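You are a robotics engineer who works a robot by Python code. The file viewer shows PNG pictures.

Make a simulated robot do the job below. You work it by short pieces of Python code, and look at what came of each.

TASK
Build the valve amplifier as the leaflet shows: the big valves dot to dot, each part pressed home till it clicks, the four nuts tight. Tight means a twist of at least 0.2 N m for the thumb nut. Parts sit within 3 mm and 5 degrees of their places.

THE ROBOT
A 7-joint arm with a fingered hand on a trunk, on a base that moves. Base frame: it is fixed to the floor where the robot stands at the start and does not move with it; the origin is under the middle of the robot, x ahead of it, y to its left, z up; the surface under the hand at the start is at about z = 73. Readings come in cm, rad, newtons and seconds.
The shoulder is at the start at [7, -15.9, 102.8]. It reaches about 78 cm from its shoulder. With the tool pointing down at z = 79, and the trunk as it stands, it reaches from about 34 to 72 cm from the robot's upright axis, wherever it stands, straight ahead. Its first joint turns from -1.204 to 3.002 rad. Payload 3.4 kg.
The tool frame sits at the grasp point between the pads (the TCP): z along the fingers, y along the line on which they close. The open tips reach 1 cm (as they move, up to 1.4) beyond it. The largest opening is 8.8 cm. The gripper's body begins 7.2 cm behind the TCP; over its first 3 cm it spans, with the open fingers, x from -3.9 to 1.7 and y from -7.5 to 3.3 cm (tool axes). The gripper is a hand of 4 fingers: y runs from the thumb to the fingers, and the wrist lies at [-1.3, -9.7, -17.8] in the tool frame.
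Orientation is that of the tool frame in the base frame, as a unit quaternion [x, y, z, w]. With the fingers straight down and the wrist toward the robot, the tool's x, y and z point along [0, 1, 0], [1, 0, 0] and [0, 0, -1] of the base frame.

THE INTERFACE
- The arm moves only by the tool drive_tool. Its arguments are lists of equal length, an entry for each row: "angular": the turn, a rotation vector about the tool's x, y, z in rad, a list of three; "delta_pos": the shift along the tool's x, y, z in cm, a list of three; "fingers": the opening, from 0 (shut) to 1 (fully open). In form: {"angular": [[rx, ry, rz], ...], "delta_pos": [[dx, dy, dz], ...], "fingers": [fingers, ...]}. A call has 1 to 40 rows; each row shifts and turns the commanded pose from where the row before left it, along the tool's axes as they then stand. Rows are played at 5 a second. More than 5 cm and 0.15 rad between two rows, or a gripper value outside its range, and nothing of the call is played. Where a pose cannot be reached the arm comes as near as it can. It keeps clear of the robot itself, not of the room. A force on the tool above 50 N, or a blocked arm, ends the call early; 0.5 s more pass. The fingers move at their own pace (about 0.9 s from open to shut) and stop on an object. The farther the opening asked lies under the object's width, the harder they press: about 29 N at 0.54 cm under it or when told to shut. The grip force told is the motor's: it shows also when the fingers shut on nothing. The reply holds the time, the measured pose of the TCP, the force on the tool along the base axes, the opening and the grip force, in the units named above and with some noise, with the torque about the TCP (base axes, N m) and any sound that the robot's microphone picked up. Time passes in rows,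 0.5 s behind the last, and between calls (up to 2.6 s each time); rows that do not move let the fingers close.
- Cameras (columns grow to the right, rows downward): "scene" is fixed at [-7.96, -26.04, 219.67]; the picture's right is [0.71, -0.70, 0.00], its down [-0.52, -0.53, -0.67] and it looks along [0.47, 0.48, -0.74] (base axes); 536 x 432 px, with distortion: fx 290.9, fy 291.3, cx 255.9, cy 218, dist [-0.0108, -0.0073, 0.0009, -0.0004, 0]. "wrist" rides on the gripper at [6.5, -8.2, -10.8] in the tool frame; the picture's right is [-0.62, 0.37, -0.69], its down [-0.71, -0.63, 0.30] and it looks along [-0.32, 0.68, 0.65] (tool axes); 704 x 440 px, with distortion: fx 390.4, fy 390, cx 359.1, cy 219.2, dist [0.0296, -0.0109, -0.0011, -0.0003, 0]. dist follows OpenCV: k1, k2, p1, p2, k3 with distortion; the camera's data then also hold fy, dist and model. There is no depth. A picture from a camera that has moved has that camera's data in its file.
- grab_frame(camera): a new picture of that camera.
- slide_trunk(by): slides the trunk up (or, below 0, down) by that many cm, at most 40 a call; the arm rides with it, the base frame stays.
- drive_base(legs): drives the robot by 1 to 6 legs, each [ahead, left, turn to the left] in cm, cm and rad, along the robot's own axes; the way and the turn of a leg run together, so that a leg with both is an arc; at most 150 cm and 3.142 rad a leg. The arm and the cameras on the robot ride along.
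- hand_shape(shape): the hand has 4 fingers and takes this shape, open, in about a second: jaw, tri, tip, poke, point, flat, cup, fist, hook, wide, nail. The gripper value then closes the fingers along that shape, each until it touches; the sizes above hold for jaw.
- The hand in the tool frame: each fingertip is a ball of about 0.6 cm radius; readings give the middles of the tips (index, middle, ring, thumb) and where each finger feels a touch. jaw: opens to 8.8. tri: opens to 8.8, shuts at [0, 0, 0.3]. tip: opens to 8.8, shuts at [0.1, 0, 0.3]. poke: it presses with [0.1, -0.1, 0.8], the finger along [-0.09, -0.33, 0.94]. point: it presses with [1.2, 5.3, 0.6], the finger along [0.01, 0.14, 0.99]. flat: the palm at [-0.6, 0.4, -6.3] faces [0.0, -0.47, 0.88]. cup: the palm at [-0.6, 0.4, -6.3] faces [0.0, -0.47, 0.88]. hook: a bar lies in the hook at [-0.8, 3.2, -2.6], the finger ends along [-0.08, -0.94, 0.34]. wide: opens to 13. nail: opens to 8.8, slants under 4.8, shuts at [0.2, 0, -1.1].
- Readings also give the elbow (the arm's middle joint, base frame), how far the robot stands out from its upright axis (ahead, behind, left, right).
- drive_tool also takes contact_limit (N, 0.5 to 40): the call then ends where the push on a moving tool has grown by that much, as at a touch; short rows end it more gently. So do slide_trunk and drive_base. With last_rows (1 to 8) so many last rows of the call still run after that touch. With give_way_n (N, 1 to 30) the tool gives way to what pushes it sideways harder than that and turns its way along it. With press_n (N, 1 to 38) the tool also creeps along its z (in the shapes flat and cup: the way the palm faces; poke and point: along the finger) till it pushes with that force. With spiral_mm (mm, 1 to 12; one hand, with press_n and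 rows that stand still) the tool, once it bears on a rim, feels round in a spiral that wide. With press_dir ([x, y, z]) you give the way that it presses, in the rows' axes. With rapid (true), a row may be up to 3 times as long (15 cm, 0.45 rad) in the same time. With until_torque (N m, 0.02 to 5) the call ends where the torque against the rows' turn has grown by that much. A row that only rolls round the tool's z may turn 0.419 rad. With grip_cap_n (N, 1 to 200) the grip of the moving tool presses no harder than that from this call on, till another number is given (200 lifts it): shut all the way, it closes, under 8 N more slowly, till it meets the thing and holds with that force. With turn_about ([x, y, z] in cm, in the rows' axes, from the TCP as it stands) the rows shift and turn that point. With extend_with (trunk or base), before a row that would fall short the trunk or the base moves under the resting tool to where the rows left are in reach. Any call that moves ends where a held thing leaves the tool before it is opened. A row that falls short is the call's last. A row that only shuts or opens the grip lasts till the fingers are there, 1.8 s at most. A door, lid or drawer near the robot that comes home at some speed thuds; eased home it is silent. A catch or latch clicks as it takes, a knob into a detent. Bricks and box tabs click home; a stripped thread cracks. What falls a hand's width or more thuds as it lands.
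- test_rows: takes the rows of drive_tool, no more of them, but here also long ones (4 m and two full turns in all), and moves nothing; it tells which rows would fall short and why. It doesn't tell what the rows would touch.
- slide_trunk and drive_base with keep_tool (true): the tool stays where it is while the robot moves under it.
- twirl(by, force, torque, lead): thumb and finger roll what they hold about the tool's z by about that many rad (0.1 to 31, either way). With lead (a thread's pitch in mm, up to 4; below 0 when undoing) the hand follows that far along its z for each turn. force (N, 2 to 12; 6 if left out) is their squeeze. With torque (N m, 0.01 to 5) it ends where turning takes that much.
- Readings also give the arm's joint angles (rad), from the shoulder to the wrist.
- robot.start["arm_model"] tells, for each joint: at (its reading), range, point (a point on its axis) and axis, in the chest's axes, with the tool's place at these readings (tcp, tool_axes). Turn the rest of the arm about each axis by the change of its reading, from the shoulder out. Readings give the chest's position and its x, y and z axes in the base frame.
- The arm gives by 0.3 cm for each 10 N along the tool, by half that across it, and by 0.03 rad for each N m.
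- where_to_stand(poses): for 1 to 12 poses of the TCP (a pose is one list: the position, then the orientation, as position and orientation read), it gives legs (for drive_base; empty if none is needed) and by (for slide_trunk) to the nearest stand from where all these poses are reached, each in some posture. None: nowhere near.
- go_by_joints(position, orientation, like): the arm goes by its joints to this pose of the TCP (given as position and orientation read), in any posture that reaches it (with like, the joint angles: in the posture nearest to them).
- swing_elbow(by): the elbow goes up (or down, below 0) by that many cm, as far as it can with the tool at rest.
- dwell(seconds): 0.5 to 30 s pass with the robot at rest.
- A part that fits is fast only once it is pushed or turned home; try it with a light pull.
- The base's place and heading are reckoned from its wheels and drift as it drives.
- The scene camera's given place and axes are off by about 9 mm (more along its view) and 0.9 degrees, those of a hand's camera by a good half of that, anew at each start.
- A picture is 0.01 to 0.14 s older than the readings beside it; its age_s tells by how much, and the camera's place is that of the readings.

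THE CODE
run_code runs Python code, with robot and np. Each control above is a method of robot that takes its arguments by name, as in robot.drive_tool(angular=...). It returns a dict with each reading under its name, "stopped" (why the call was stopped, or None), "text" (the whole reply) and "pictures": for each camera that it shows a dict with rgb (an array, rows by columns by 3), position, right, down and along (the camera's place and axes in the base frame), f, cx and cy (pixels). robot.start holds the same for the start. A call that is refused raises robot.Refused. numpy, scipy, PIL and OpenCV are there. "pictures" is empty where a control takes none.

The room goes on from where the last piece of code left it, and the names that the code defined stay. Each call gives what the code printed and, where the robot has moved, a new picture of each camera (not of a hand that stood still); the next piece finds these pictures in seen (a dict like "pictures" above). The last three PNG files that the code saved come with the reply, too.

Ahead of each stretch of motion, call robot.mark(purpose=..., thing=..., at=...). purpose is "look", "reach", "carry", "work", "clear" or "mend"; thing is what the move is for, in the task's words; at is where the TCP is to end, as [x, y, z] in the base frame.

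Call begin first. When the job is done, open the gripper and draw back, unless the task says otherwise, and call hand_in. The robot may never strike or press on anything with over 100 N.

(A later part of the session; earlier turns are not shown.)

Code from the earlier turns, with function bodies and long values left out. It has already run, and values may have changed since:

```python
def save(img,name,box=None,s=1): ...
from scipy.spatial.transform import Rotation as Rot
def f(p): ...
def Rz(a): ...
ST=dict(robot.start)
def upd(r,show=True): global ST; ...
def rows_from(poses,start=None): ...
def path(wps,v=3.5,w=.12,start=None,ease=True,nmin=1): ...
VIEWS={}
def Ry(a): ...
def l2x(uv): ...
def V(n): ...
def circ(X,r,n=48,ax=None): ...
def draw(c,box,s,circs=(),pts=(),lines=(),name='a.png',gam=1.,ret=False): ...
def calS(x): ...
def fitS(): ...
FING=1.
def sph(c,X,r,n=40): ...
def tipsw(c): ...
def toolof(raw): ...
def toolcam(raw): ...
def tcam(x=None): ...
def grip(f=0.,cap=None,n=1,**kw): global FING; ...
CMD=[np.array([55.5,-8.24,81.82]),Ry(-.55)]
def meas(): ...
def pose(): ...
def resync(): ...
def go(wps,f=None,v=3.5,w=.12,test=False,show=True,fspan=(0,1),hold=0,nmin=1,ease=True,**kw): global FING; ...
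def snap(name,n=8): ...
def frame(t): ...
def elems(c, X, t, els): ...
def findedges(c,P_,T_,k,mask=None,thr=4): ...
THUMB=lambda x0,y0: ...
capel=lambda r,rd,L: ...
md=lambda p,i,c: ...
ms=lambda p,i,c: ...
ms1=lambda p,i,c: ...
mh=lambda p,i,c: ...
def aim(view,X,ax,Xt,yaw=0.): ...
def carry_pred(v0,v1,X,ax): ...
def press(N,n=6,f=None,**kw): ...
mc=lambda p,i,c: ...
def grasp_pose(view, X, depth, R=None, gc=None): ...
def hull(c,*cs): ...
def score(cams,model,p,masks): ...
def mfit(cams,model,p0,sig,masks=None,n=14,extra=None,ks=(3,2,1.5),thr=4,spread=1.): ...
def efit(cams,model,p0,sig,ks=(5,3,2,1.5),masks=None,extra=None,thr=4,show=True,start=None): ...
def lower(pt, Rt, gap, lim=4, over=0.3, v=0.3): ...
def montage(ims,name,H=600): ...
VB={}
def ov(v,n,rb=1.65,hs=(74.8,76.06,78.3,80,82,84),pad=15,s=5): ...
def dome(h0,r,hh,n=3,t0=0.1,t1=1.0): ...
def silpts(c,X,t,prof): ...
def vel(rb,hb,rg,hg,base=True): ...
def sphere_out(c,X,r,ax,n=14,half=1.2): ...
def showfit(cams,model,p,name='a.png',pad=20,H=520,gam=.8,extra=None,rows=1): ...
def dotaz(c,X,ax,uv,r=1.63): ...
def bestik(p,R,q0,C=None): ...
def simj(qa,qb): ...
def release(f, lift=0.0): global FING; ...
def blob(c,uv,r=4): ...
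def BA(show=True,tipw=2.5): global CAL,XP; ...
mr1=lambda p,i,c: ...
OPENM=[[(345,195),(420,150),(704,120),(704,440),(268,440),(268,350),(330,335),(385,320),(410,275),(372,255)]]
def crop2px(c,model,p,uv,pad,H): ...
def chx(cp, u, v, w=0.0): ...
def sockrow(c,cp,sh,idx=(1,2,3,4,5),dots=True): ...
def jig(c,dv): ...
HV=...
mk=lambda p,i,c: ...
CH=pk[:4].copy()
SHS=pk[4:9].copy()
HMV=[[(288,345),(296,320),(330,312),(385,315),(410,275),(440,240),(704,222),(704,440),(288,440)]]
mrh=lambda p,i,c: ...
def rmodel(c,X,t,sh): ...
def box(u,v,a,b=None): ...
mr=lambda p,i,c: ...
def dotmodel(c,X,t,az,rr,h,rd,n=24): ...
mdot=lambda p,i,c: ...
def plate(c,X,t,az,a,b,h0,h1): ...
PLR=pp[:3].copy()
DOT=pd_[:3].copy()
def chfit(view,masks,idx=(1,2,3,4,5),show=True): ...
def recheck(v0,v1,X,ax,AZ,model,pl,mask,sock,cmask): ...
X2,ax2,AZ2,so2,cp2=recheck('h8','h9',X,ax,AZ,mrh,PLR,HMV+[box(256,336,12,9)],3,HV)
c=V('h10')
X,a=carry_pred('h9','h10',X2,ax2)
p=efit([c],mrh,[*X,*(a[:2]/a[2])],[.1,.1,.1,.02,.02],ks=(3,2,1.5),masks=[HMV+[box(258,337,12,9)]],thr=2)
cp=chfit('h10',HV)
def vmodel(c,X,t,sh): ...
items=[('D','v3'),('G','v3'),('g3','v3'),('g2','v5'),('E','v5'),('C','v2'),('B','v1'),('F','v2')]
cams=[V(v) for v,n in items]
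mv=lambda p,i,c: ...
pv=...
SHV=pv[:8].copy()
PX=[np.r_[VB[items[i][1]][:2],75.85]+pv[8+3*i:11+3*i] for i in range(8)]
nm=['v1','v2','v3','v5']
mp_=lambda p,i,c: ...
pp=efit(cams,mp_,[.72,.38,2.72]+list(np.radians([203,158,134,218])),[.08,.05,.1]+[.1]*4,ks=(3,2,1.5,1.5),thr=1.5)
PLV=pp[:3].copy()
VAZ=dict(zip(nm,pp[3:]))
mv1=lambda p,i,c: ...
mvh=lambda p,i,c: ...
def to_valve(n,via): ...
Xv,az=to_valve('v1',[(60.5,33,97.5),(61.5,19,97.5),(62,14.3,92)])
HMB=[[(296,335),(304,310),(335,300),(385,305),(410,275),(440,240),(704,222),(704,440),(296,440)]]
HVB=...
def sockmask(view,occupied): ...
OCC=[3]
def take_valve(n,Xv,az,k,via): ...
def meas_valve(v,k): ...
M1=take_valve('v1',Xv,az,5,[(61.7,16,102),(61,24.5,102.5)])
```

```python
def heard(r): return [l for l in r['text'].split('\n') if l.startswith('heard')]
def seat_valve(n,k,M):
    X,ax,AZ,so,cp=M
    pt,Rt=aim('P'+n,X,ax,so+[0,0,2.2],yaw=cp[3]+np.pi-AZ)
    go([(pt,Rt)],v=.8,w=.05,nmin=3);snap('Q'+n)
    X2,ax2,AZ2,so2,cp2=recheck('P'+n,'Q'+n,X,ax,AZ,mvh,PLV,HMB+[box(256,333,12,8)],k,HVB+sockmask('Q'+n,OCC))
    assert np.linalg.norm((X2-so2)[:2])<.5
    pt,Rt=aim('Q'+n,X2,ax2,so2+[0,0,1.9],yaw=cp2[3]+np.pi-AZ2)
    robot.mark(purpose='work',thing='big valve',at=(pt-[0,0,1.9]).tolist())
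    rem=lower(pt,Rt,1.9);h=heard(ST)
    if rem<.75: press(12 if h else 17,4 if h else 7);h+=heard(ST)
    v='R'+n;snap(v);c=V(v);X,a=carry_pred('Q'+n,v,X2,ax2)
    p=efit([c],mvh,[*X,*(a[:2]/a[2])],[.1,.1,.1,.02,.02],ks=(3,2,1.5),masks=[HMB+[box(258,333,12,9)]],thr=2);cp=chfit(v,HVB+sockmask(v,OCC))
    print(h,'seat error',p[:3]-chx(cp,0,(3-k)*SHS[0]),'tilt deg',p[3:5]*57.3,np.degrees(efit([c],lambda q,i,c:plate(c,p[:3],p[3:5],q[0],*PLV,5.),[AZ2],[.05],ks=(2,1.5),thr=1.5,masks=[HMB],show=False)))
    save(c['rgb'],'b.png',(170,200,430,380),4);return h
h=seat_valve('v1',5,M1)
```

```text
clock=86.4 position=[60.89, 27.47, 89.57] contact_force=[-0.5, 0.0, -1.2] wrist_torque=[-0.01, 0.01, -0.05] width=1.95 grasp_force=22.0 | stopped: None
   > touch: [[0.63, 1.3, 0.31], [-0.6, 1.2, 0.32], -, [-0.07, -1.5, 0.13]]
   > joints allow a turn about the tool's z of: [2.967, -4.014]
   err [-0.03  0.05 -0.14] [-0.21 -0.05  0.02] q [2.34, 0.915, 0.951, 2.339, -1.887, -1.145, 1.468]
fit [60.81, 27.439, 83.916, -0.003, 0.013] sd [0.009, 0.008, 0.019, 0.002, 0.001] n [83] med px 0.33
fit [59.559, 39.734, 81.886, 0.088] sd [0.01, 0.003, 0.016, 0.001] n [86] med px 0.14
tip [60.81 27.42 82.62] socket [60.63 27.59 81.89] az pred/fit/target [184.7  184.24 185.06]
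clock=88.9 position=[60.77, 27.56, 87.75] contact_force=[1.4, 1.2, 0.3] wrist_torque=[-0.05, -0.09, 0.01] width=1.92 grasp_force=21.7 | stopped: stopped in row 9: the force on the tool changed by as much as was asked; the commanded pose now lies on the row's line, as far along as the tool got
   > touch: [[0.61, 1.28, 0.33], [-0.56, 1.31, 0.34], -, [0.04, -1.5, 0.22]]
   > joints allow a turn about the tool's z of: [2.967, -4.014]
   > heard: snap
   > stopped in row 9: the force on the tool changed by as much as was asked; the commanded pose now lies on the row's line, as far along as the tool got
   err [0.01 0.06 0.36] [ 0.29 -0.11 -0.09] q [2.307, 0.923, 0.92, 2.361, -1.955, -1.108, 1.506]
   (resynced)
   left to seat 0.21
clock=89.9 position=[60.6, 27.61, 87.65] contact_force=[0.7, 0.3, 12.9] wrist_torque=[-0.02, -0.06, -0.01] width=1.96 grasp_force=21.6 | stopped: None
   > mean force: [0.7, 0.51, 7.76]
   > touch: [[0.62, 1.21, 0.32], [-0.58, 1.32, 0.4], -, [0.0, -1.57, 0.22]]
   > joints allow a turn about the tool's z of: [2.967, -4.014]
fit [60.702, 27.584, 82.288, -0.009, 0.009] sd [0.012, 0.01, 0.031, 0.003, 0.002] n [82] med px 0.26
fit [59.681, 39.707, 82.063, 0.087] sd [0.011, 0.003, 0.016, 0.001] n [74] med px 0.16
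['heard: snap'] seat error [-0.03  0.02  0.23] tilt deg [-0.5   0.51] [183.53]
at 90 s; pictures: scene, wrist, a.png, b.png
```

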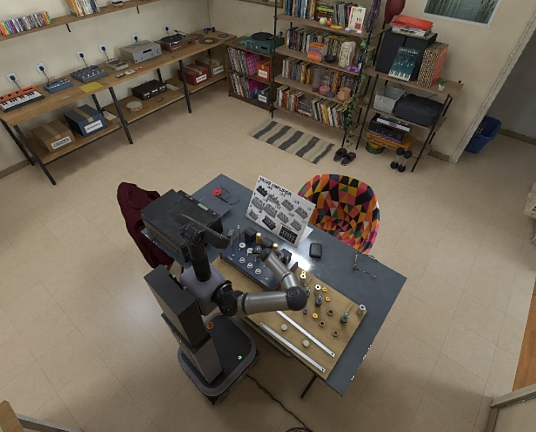

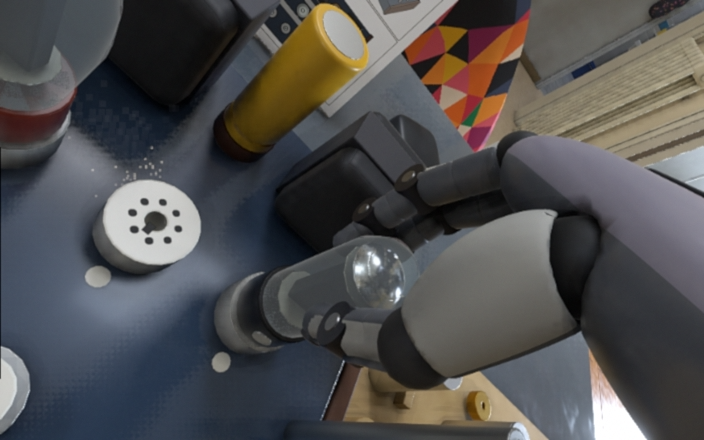

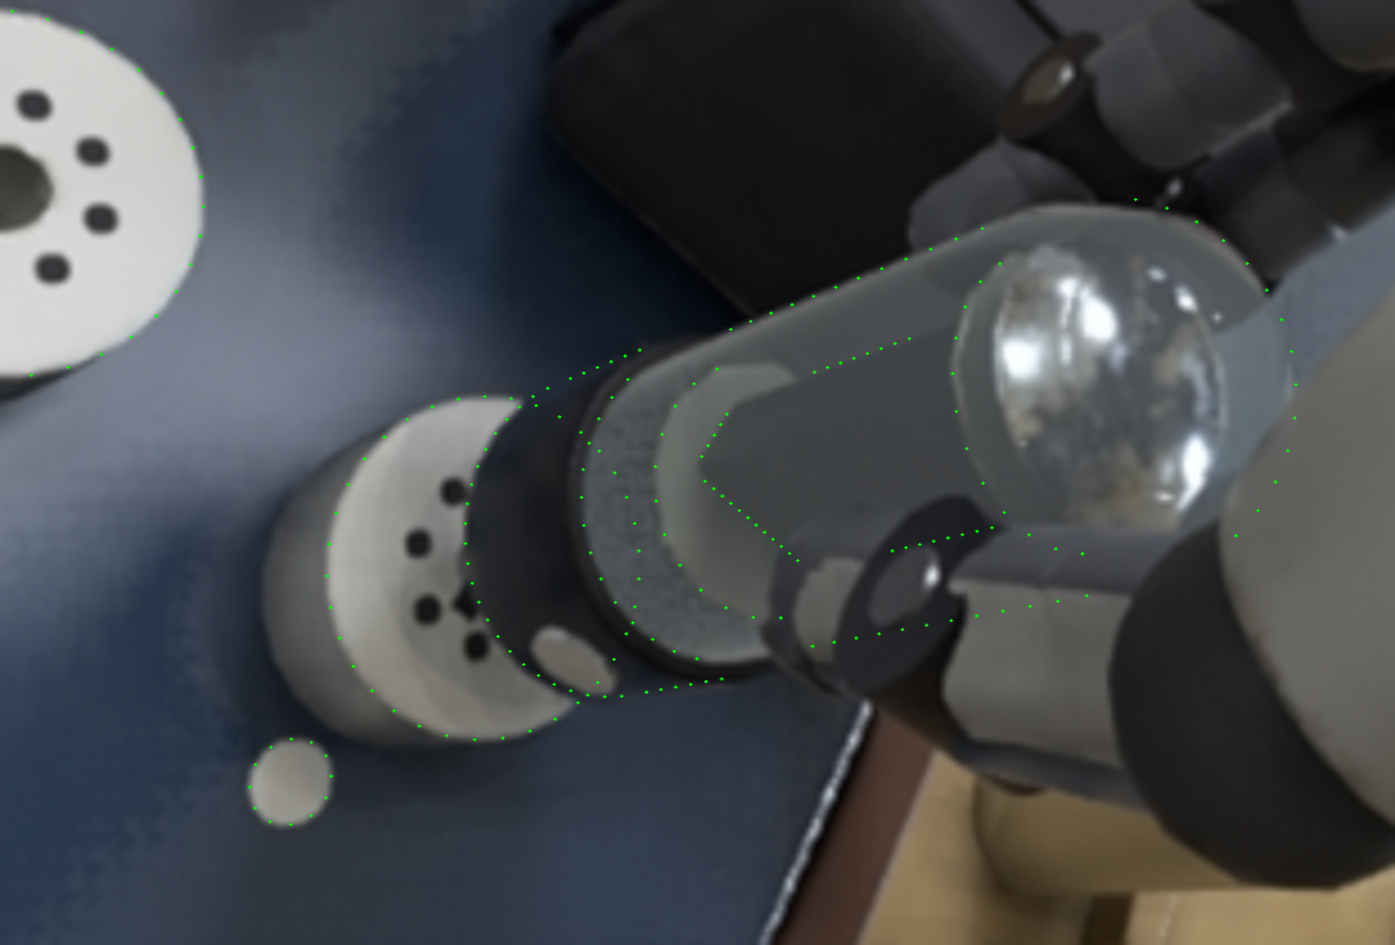

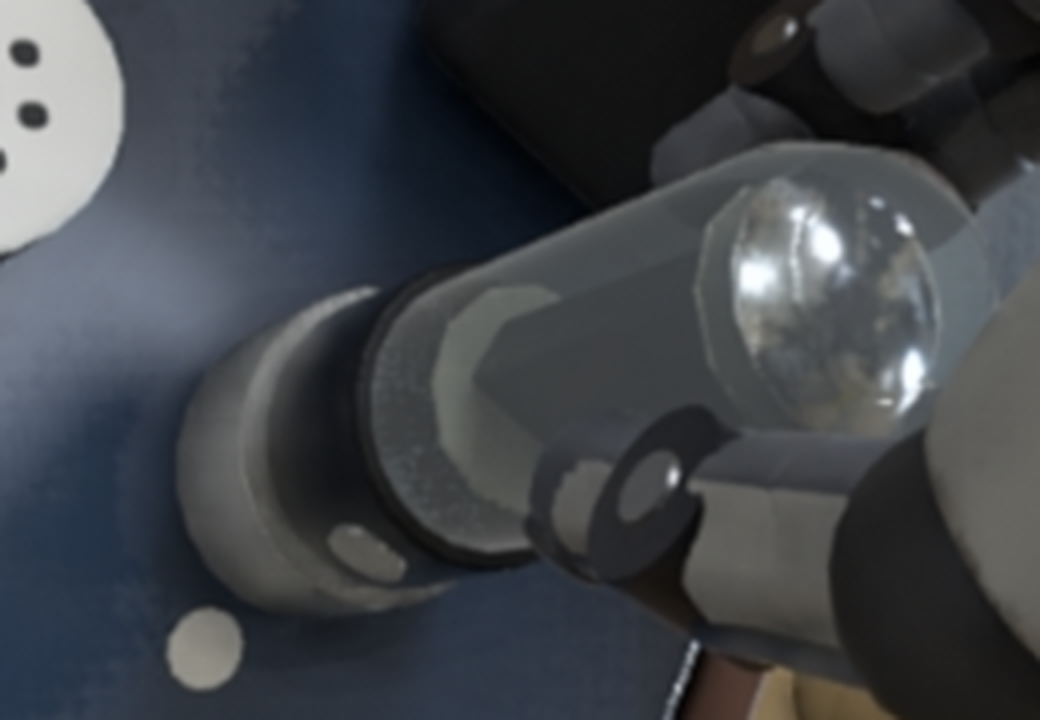

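```python
assert h;OCC.append(5)
robot.mark(purpose='clear',thing='big valve',at=[60.7,27.6,93])
release(.56,lift=.6)
Xv,az=to_valve('v2',[(60.9,26.5,97.3),(61.6,18,97.5),(62.4,8,92)])
M1=take_valve('v2',Xv,az,4,[(62,14,101.5),(61,24,102.8),(60.3,32,100.5)])
```

```text
clock=91.6 position=[60.67, 27.53, 87.58] contact_force=[0.9, 0.0, -0.4] wrist_torque=[0.03, -0.01, -0.04] width=4.82 grasp_force=0.1 | stopped: None
   > joints allow a turn about the tool's z of: [2.967, -4.014]
12 rows: every row is in reach
clock=94.4 position=[62.35, 6.86, 86.66] contact_force=[0.7, -0.5, -0.2] wrist_torque=[0.02, -0.01, 0.03] width=5.14 grasp_force=0.0 | stopped: None
   > joints allow a turn about the tool's z of: [2.094, -3.665]
   err [-0.17  0.25  0.36] [-0.13  0.19  0.12] q [2.503, 1.536, 0.698, 2.22, -2.079, -1.276, 1.091]
   (resynced)
scores [5.34 5.34 5.34 5.34]
fit [62.602, 6.653, 75.779] sd [0.008, 0.011, 0.024] n [110] med px 0.4
az 160.90125406648843
clock=95.9 position=[63.02, 6.46, 81.58] contact_force=[-0.2, -0.6, 0.3] wrist_torque=[-0.04, -0.02, -0.01] width=5.14 grasp_force=0.0 | stopped: None
   > joints allow a turn about the tool's z of: [2.094, -3.665]
   err [ 0.42 -0.17 -0.01] [-0.    0.   -0.09] q [2.405, 1.511, 0.607, 2.192, -2.206, -1.136, 1.175]
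   (resynced)
clock=98.0 position=[63.02, 6.46, 81.56] contact_force=[-0.5, -1.2, 0.4] wrist_torque=[-0.01, -0.03, -0.01] width=1.91 grasp_force=22.1 | stopped: None
   > mean force: [0.0, 0.17, -0.07]
   > touch: [[0.72, 1.3, 0.31], [-0.44, 1.16, 0.33], -, [0.12, -1.58, 0.27]]
   > joints allow a turn about the tool's z of: [2.094, -3.665]
   tips [[0.95, 1.52, 0.4], [-0.65, 1.55, 0.26], [-2.1, -0.56, -5.1], [-0.05, -1.9, 0.27]]
16 rows: every row is in reach
clock=101.8 position=[59.88, 33.72, 90.72] contact_force=[0.2, 0.2, -1.9] wrist_torque=[-0.01, -0.02, -0.01] width=1.88 grasp_force=21.7 | stopped: None
   > touch: [[0.43, 1.27, 0.27], [-0.67, 1.15, 0.28], -, [-0.09, -1.54, 0.16]]
   > joints allow a turn about the tool's z of: [2.618, -4.014]
   err [-0.31  0.13 -0.48] [-0.16 -0.17 -0.03] q [2.372, 0.682, 1.011, 2.307, -1.805, -1.107, 1.576]
   (resynced)
scores [6.66 6.62 6.62 6.62 6.62 6.21]
fit [59.539, 33.648, 85.176, 0.019, 0.008] sd [0.012, 0.01, 0.032, 0.004, 0.002] n [84] med px 0.19
fit [59.525, 39.725, 81.834, 0.086] sd [0.006, 0.003, 0.011, 0.001] n [109] med px 0.14
base in tool [-0.02 -0.22  5.51] base [59.54 33.65 85.18] socket [60.05 33.65 81.83] az plate/dot/target [181.01 181.25 184.95]
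at 102 s; pictures: scene, wrist, a.png
```

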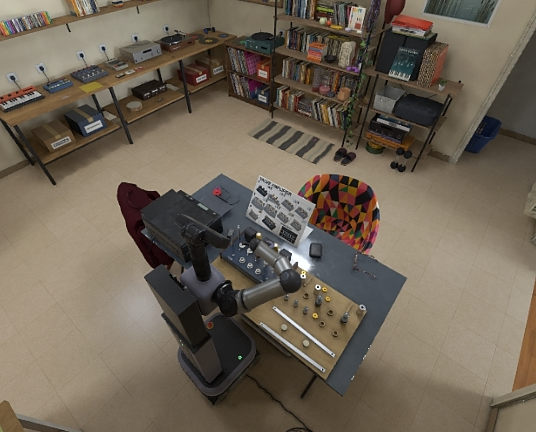

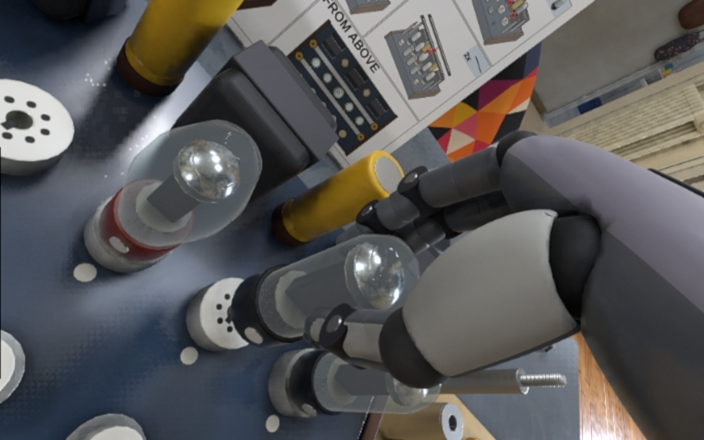

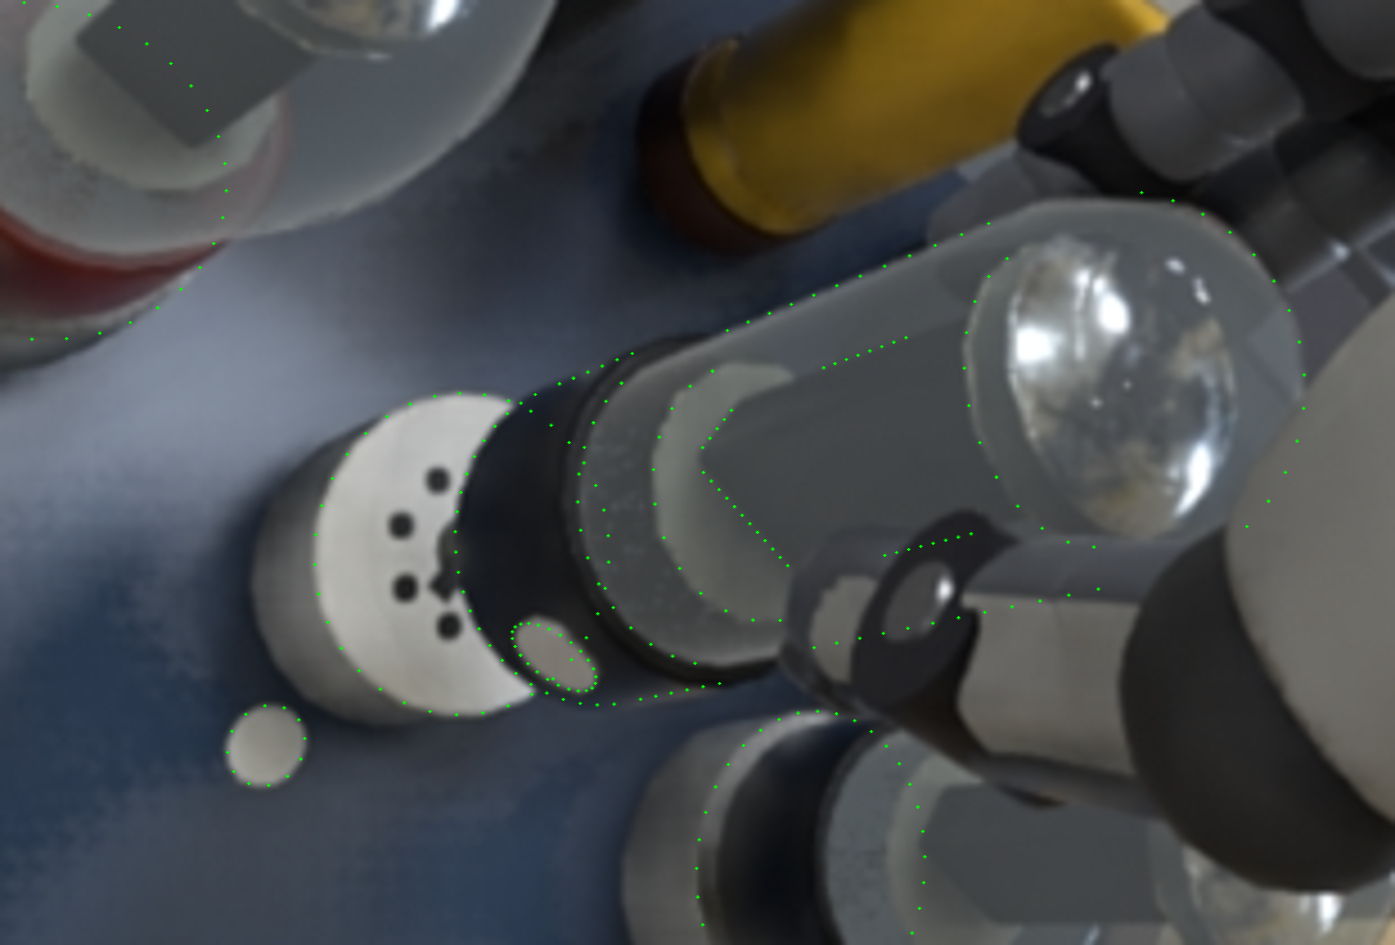

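```python
def go(wps,f=None,v=3.5,w=.12,test=False,show=True,fspan=(0,1),hold=0,nmin=1,ease=True,**kw):
    global FING
    out=path(wps,v,w,ease=ease,nmin=nmin);out+= [out[-1]]*hold
    A,D=rows_from(out);n=len(A)
    f1=FING if f is None else f
    t=np.clip(((np.arange(n)+1)/n-fspan[0])/max(1e-6,fspan[1]-fspan[0]),0,1)
    F=np.clip(FING+(f1-FING)*t,0,1).tolist()
    if test:
        r=robot.test_rows(angular=A,delta_pos=D,fingers=F);ok='every row is in reach' in r['text']
        if not ok: print(n,'rows:',r['text'].split('\n')[0])
        return ok
    assert n<=40,n
    r=robot.drive_tool(angular=A,delta_pos=D,fingers=F,**kw);FING=f1
    upd(r,show);CMD[0],CMD[1]=out[-1][0].copy(),out[-1][1].copy()
    mp,mR=meas();e=mp-CMD[0];er=Rot.from_matrix(mR@CMD[1].T).as_rotvec()
    if show: print('   err',e,er*57.3,'q',r['joint angles'])
    if r['stopped'] or np.linalg.norm(e)>.9 or np.linalg.norm(er)>.03 or 'press_n' in kw or 'give_way_n' in kw: resync();print('   (resynced)')
    return r
def upd(r,show=True):
    global ST
    ST=r
    if show:
        print(f"t={r.get('clock')} p={r.get('position')} F={r.get('contact_force')} T={r.get('wrist_torque')} w={r.get('width')} g={r.get('grasp_force')}")
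        skip=['clock','position','contact_force','wrist_torque','width','grasp_force','orientation','shape','fingertips','joint angles','elbow','trunk travel left (down, up)','robot x, y, heading','stands out','chest position','chest axes',"joints allow a turn about the tool's z of"]
        for l in r['text'].split('\n'):
            if l.split(':')[0] not in skip and l.strip(): print('   >',l.split('; the commanded pose now')[0])
    return r
h=seat_valve('v2',4,M1)
```

```text
t=102.8 p=[60.23, 33.91, 89.85] F=[0.7, -0.7, -0.4] T=[0.01, 0.0, 0.0] w=1.88 g=21.9
   > touch: [[0.47, 1.29, 0.31], [-0.78, 1.11, 0.32], -, [-0.07, -1.49, 0.17]]
   err [-0.06  0.22  0.27] [-0.08  0.18 -0.13] q [2.346, 0.703, 0.984, 2.316, -1.876, -1.051, 1.543]
fit [60.211, 33.836, 84.143, 0.006, 0.002] sd [0.009, 0.007, 0.018, 0.002, 0.001] n [88] med px 0.25
fit [59.665, 39.824, 81.838, 0.089] sd [0.006, 0.003, 0.011, 0.001] n [103] med px 0.16
tip [60.2  33.83 82.84] socket [60.21 33.75 81.84] az pred/fit/target [184.95 184.84 185.13]
t=105.2 p=[60.22, 33.57, 87.6] F=[-2.7, 2.4, 0.4] T=[0.02, -0.04, -0.01] w=1.74 g=21.4
   > touch: [[0.67, 1.25, 0.34], [-0.46, 1.16, 0.47], -, [-0.06, -1.64, 0.21]]
   > heard: snap
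   > stopped in row 9: the force on the tool changed by as much as was asked
   err [-0.04 -0.02  0.62] [ 0.24  0.12 -0.19] q [2.307, 0.703, 0.942, 2.339, -1.979, -1.028, 1.607]
   (resynced)
   left to seat 0.05
t=106.2 p=[60.25, 33.53, 87.62] F=[-0.7, 1.1, 11.6] T=[-0.04, 0.0, 0.07] w=1.76 g=21.7
   > mean force: [-0.98, 1.22, 8.32]
   > touch: [[0.76, 1.21, 0.35], [-0.41, 1.15, 0.37], -, [-0.08, -1.64, 0.25]]
fit [60.203, 33.735, 82.142, -0.009, 0.004] sd [0.012, 0.008, 0.025, 0.003, 0.002] n [86] med px 0.28
fit [59.673, 39.79, 81.975, 0.089] sd [0.006, 0.004, 0.01, 0.001] n [87] med px 0.21
['heard: snap'] seat error [-0.01  0.02  0.17] tilt deg [-0.52  0.21] [190.26]
at 106 s; pictures: scene, wrist, a.png, b.png
```

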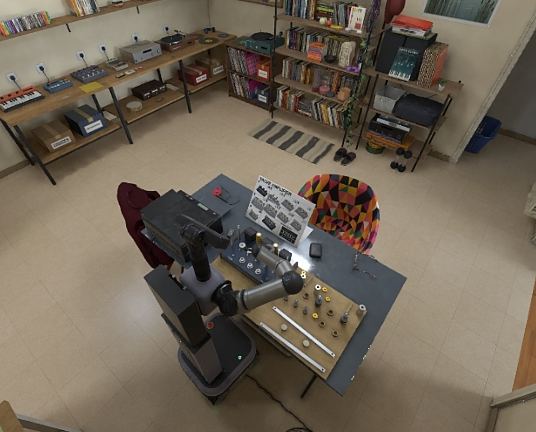

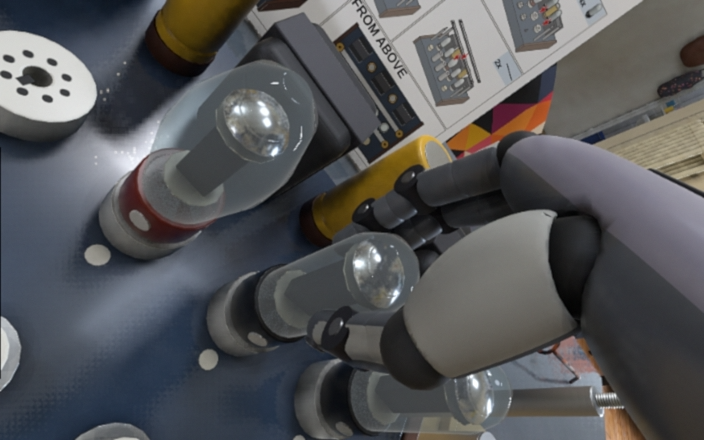

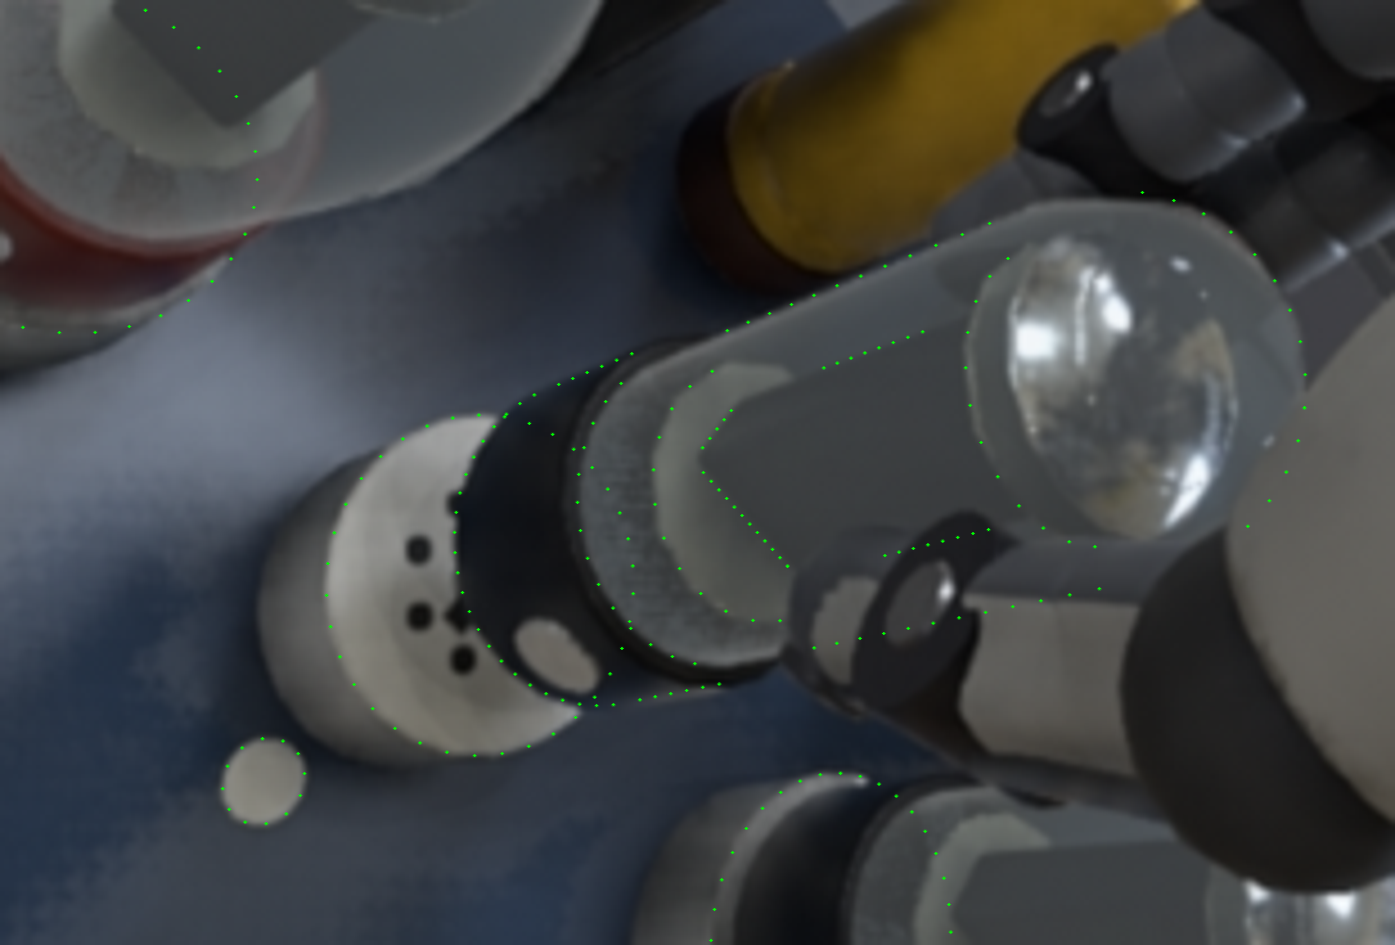

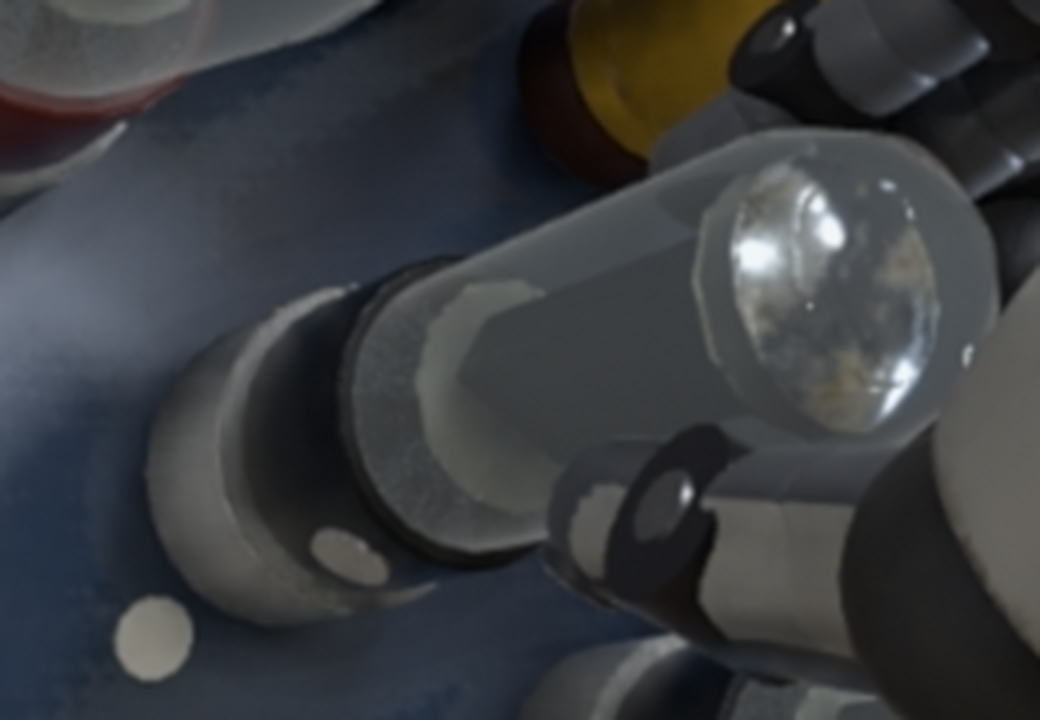

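```python
def inspect_valve(v,k,mask=None,red=False,show=True,name='a.png'):
    c=V(v);mask=mask if mask is not None else HMB
    cp=chfit(v,HVB+sockmask(v,OCC),show=False);so=chx(cp,0,(3-k)*SHS[0])
    mdl=mrh if red else mvh
    p=efit([c],mdl,[*(so+[0,0,.18]),0,0],[.06,.06,.1,.015,.015],ks=(3,2,1.5),masks=[mask],thr=2,show=False)
    a1=efit([c],lambda q,i,c:plate(c,p[:3],p[3:5],q[0],*(PLR if red else PLV),5.),[cp[3]+np.pi],[.1],ks=(3,2,1.5),thr=1.5,masks=[mask],show=False)[0]
    a2=efit([c],lambda q,i,c:dotmodel(c,p[:3],p[3:5],q[0],*DOT),[a1],[.1],ks=(2.5,1.5),thr=2,show=False)[0]
    print(v,k,'seat err',p[:3]-so,'tilt',p[3:5]*57.3,'plate/dot minus target',np.degrees([a1-cp[3]-np.pi,a2-cp[3]-np.pi]))
    if show: showfit([c],mdl,p,name,pad=25,H=700,extra=[plate(c,p[:3],p[3:5],a1,*(PLR if red else PLV),5.)[0],dotmodel(c,p[:3],p[3:5],a2,*DOT)[0]])
    return p,a1,a2
OCC.append(4)
inspect_valve('Rv2',4);inspect_valve('Rv2',3,mask=[],red=True,name='b.png');inspect_valve('Pv2',3,mask=[],red=True,show=False);inspect_valve('Pv2',5,mask=HVB,name='c.png');inspect_valve('Rv1',5,show=False)
```

```text
Rv2 4 seat err [-0.02  0.02  0.18] tilt [-0.57  0.23] plate/dot minus target [7.22 8.44]
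Rv2 3 seat err [-0.04  0.    0.21] tilt [-0.71 -0.29] plate/dot minus target [-2.89  0.18]
Pv2 3 seat err [-0.03 -0.01  0.19] tilt [-0.01 -0.18] plate/dot minus target [2.71 0.38]
Pv2 5 seat err [-0.02  0.01  0.17] tilt [-0.33  0.06] plate/dot minus target [ 1.19 -1.13]
Rv1 5 seat err [-0.02  0.01  0.18] tilt [-0.39  0.53] plate/dot minus target [-1.89 -0.89]
at 106 s; pictures: a.png, b.png, c.png
```

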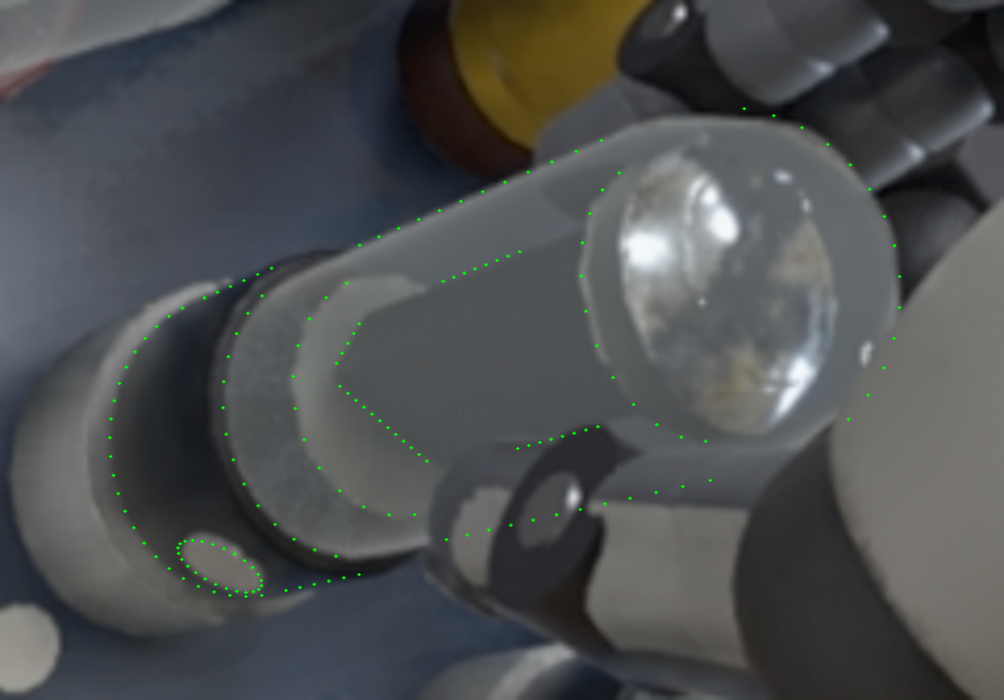

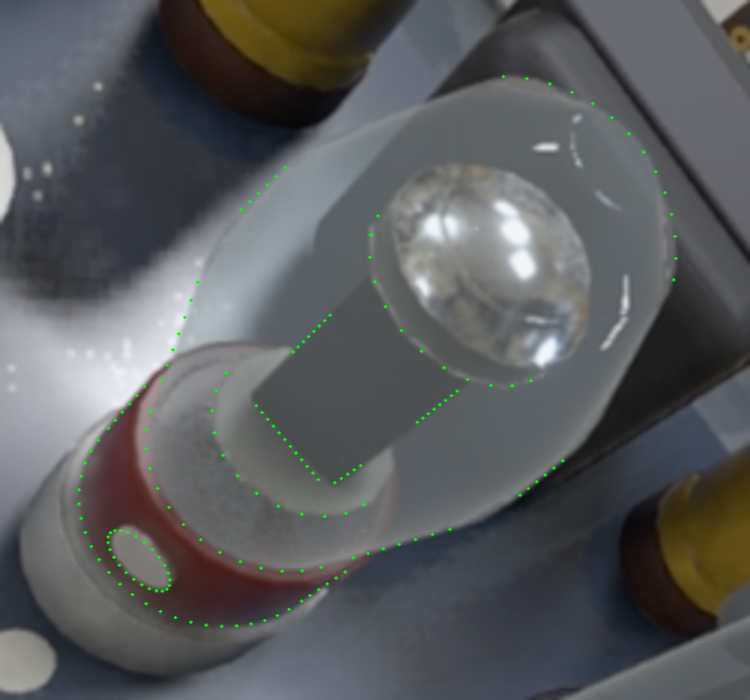

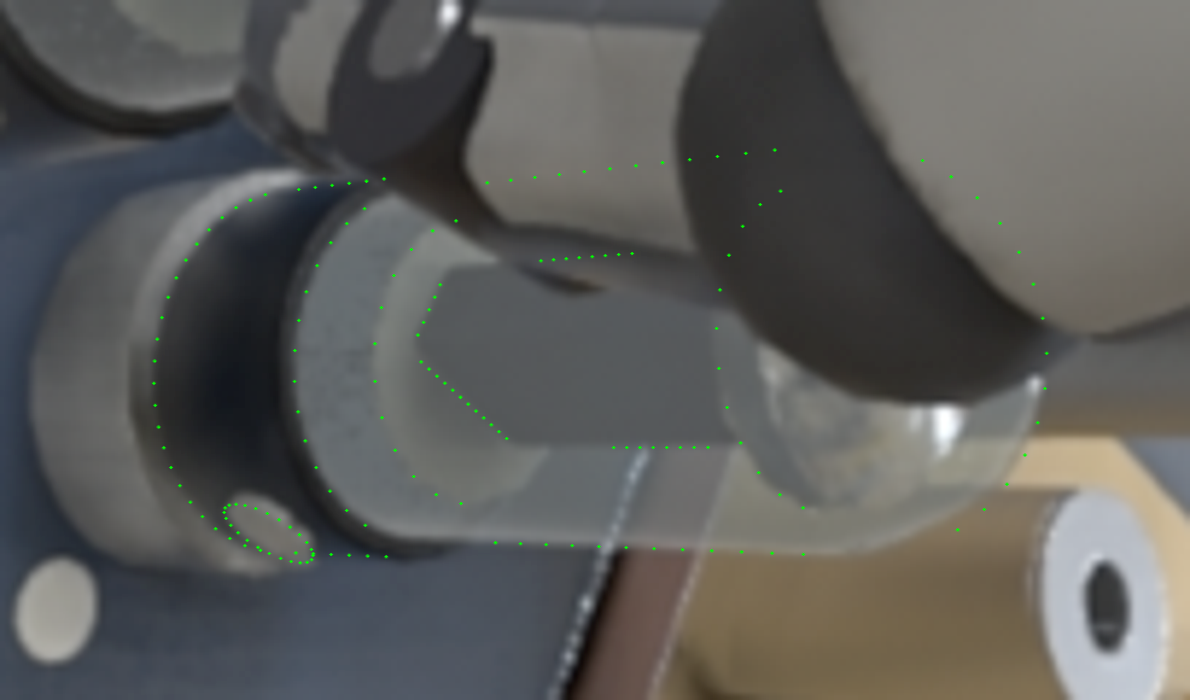

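```python
robot.mark(purpose='mend',thing='big valve',at=pose()[0].tolist())
p,R=pose()
go([(p+[0,.1,.45],Rz(-.02)@R),(p+[0,.12,.45],Rz(-.13)@R)],v=.3,w=.04,ease=False,hold=2,until_torque=.2)
snap('Rv2b');inspect_valve('Rv2b',4)
```

```text
t=108.6 p=[60.38, 33.51, 87.73] F=[-0.2, -1.0, 3.7] T=[0.0, -0.03, 0.26] w=1.73 g=22.2
   > mean force: [-0.6, -1.17, 3.69]
   > touch: [[0.68, 1.19, 0.22], [-0.44, 1.2, 0.42], -, [-0.2, -1.65, 0.2]]
   err [ 0.13 -0.14 -0.34] [-0.29  0.28  0.47] q [2.306, 0.641, 0.955, 2.33, -1.963, -1.108, 1.747]
Rv2b 4 seat err [-0.01  0.02  0.17] tilt [-0.55  0.41] plate/dot minus target [7.54 8.8 ]
at 109 s; pictures: scene, wrist, a.png
```

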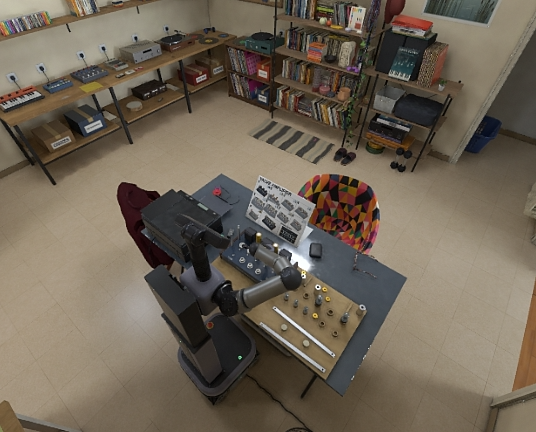

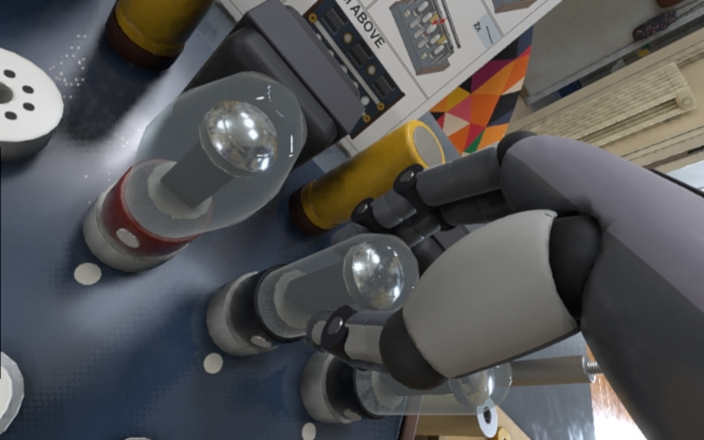

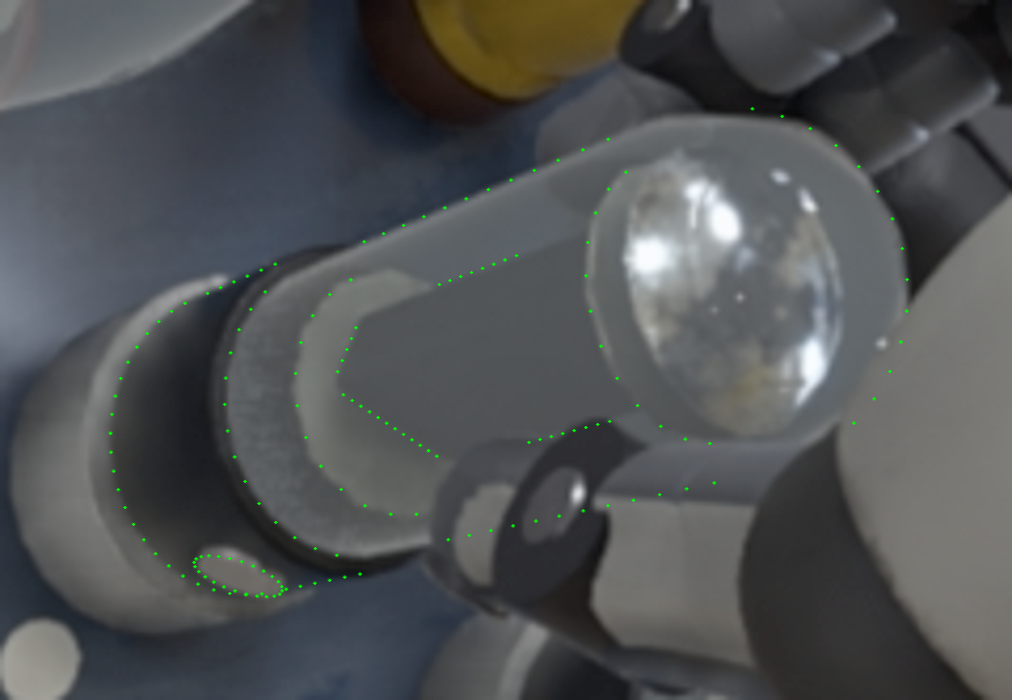

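```python
p,R=pose()
R1=Rz(.085)@R
go([(p+[0,0,.3],R1),(p+[0,0,2.6],R1)],v=.3,w=.05,ease=False,contact_limit=24,grip_cap_n=28)
snap('Rv2c');save(VIEWS['Rv2c']['rgb'],'a.png',(170,200,430,380),4)
```

```text
t=111.1 p=[60.45, 33.61, 90.02] F=[0.0, -0.1, -0.3] T=[-0.02, 0.02, -0.01] w=1.63 g=18.9
   > touch: [[0.9, 1.52, 0.28], [-0.38, 0.71, 0.4], -, [0.03, -1.06, 0.1]]
   > heard: pop
   err [ 0.2  -0.04 -0.65] [-0.3   0.32  0.14] q [2.367, 0.688, 0.97, 2.318, -1.878, -1.059, 1.592]
at 111 s; pictures: scene, wrist, a.png
```

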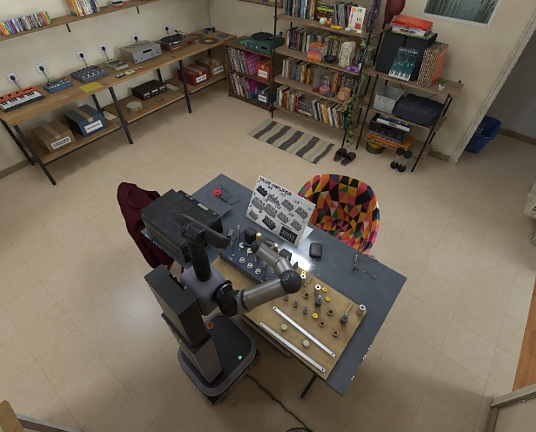

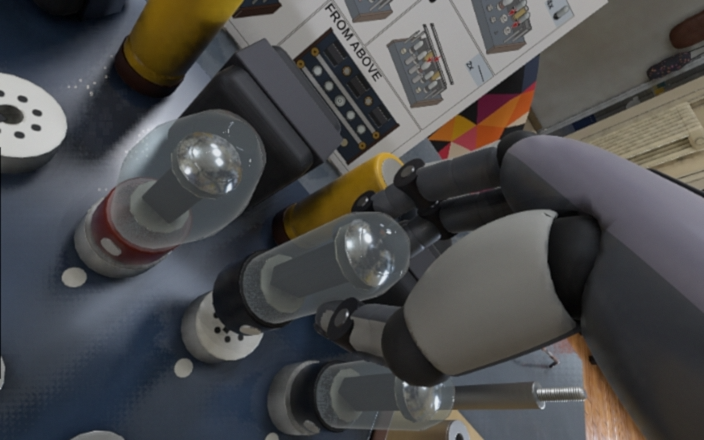

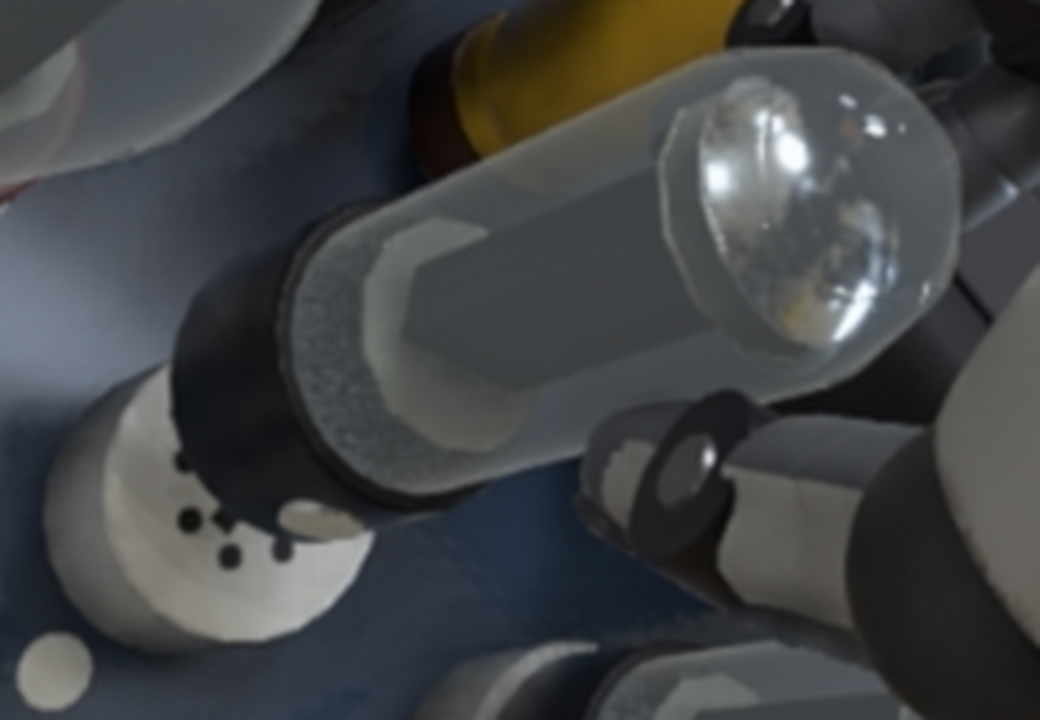

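```python
OCC.remove(4)
v='Rv2c';c=V(v);tp,tR=toolof(VIEWS[v])
TM=[[(312,330),(316,300),(345,294),(385,302),(410,275),(440,240),(704,222),(704,440),(312,440)]]
p=mfit([c],mvh,[*(tp+tR@[.85,.0,5.6]),0,0],[.3,.3,.2,.04,.04],n=8,masks=[TM+[box(250,330,13,8)]],thr=2);ax=frame(p[3:5])[:,2]
a1=mfit([c],lambda q,i,c:plate(c,p[:3],p[3:5],q[0],*PLV,5.),[np.radians(210)],[.2],n=4,thr=1.5,masks=[TM])[0]
a2=efit([c],lambda q,i,c:dotmodel(c,p[:3],p[3:5],q[0],*DOT),[a1],[.1],ks=(2,1.5),thr=2,show=False)[0]
vm=[hull(c,circ(p[:3],1.7),circ(p[:3]+8*ax,1.6))]
cp=chfit(v,HVB+vm+sockmask(v,OCC));so=chx(cp,0,-SHS[0])
print('base in tool',tR.T@(p[:3]-tp),'grip',tR.T@(p[:3]+5.4*ax-tp),'base',p[:3],'socket',so,'az plate/dot/target',np.degrees([a1,a2,cp[3]+np.pi]))
draw(c,(130,190,440,400),4.5,[mvh(p,0,c)[0],sockrow(c,cp,SHS)[0],plate(c,p[:3],p[3:5],a1,*PLV,5.)[0],dotmodel(c,p[:3],p[3:5],a2,*DOT)[0]]);print(ST['fingertips'])
```

```text
scores [6.35 6.31 5.77 5.3  4.66 4.39]
fit [60.057, 34.751, 84.565, 0.06, -0.024] sd [0.009, 0.007, 0.019, 0.002, 0.002] n [96] med px 0.24
scores [3.58 3.58 3.58 3.58]
fit [3.641] sd [0.012] n [33] med px 0.21
fit [59.637, 39.853, 81.978, 0.088] sd [0.006, 0.003, 0.011, 0.001] n [98] med px 0.16
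base in tool [ 1.01 -0.42  5.39] grip [0.87 0.06 0.01] base [60.06 34.75 84.57] socket [60.17 33.78 81.98] az plate/dot/target [208.62 207.9  185.02]
[[1.04, 1.79, 0.4], [-0.69, 0.93, 0.23], [-2.09, -0.28, -5.62], [-0.21, -1.4, 0.09]]
at 111 s; pictures: a.png
```

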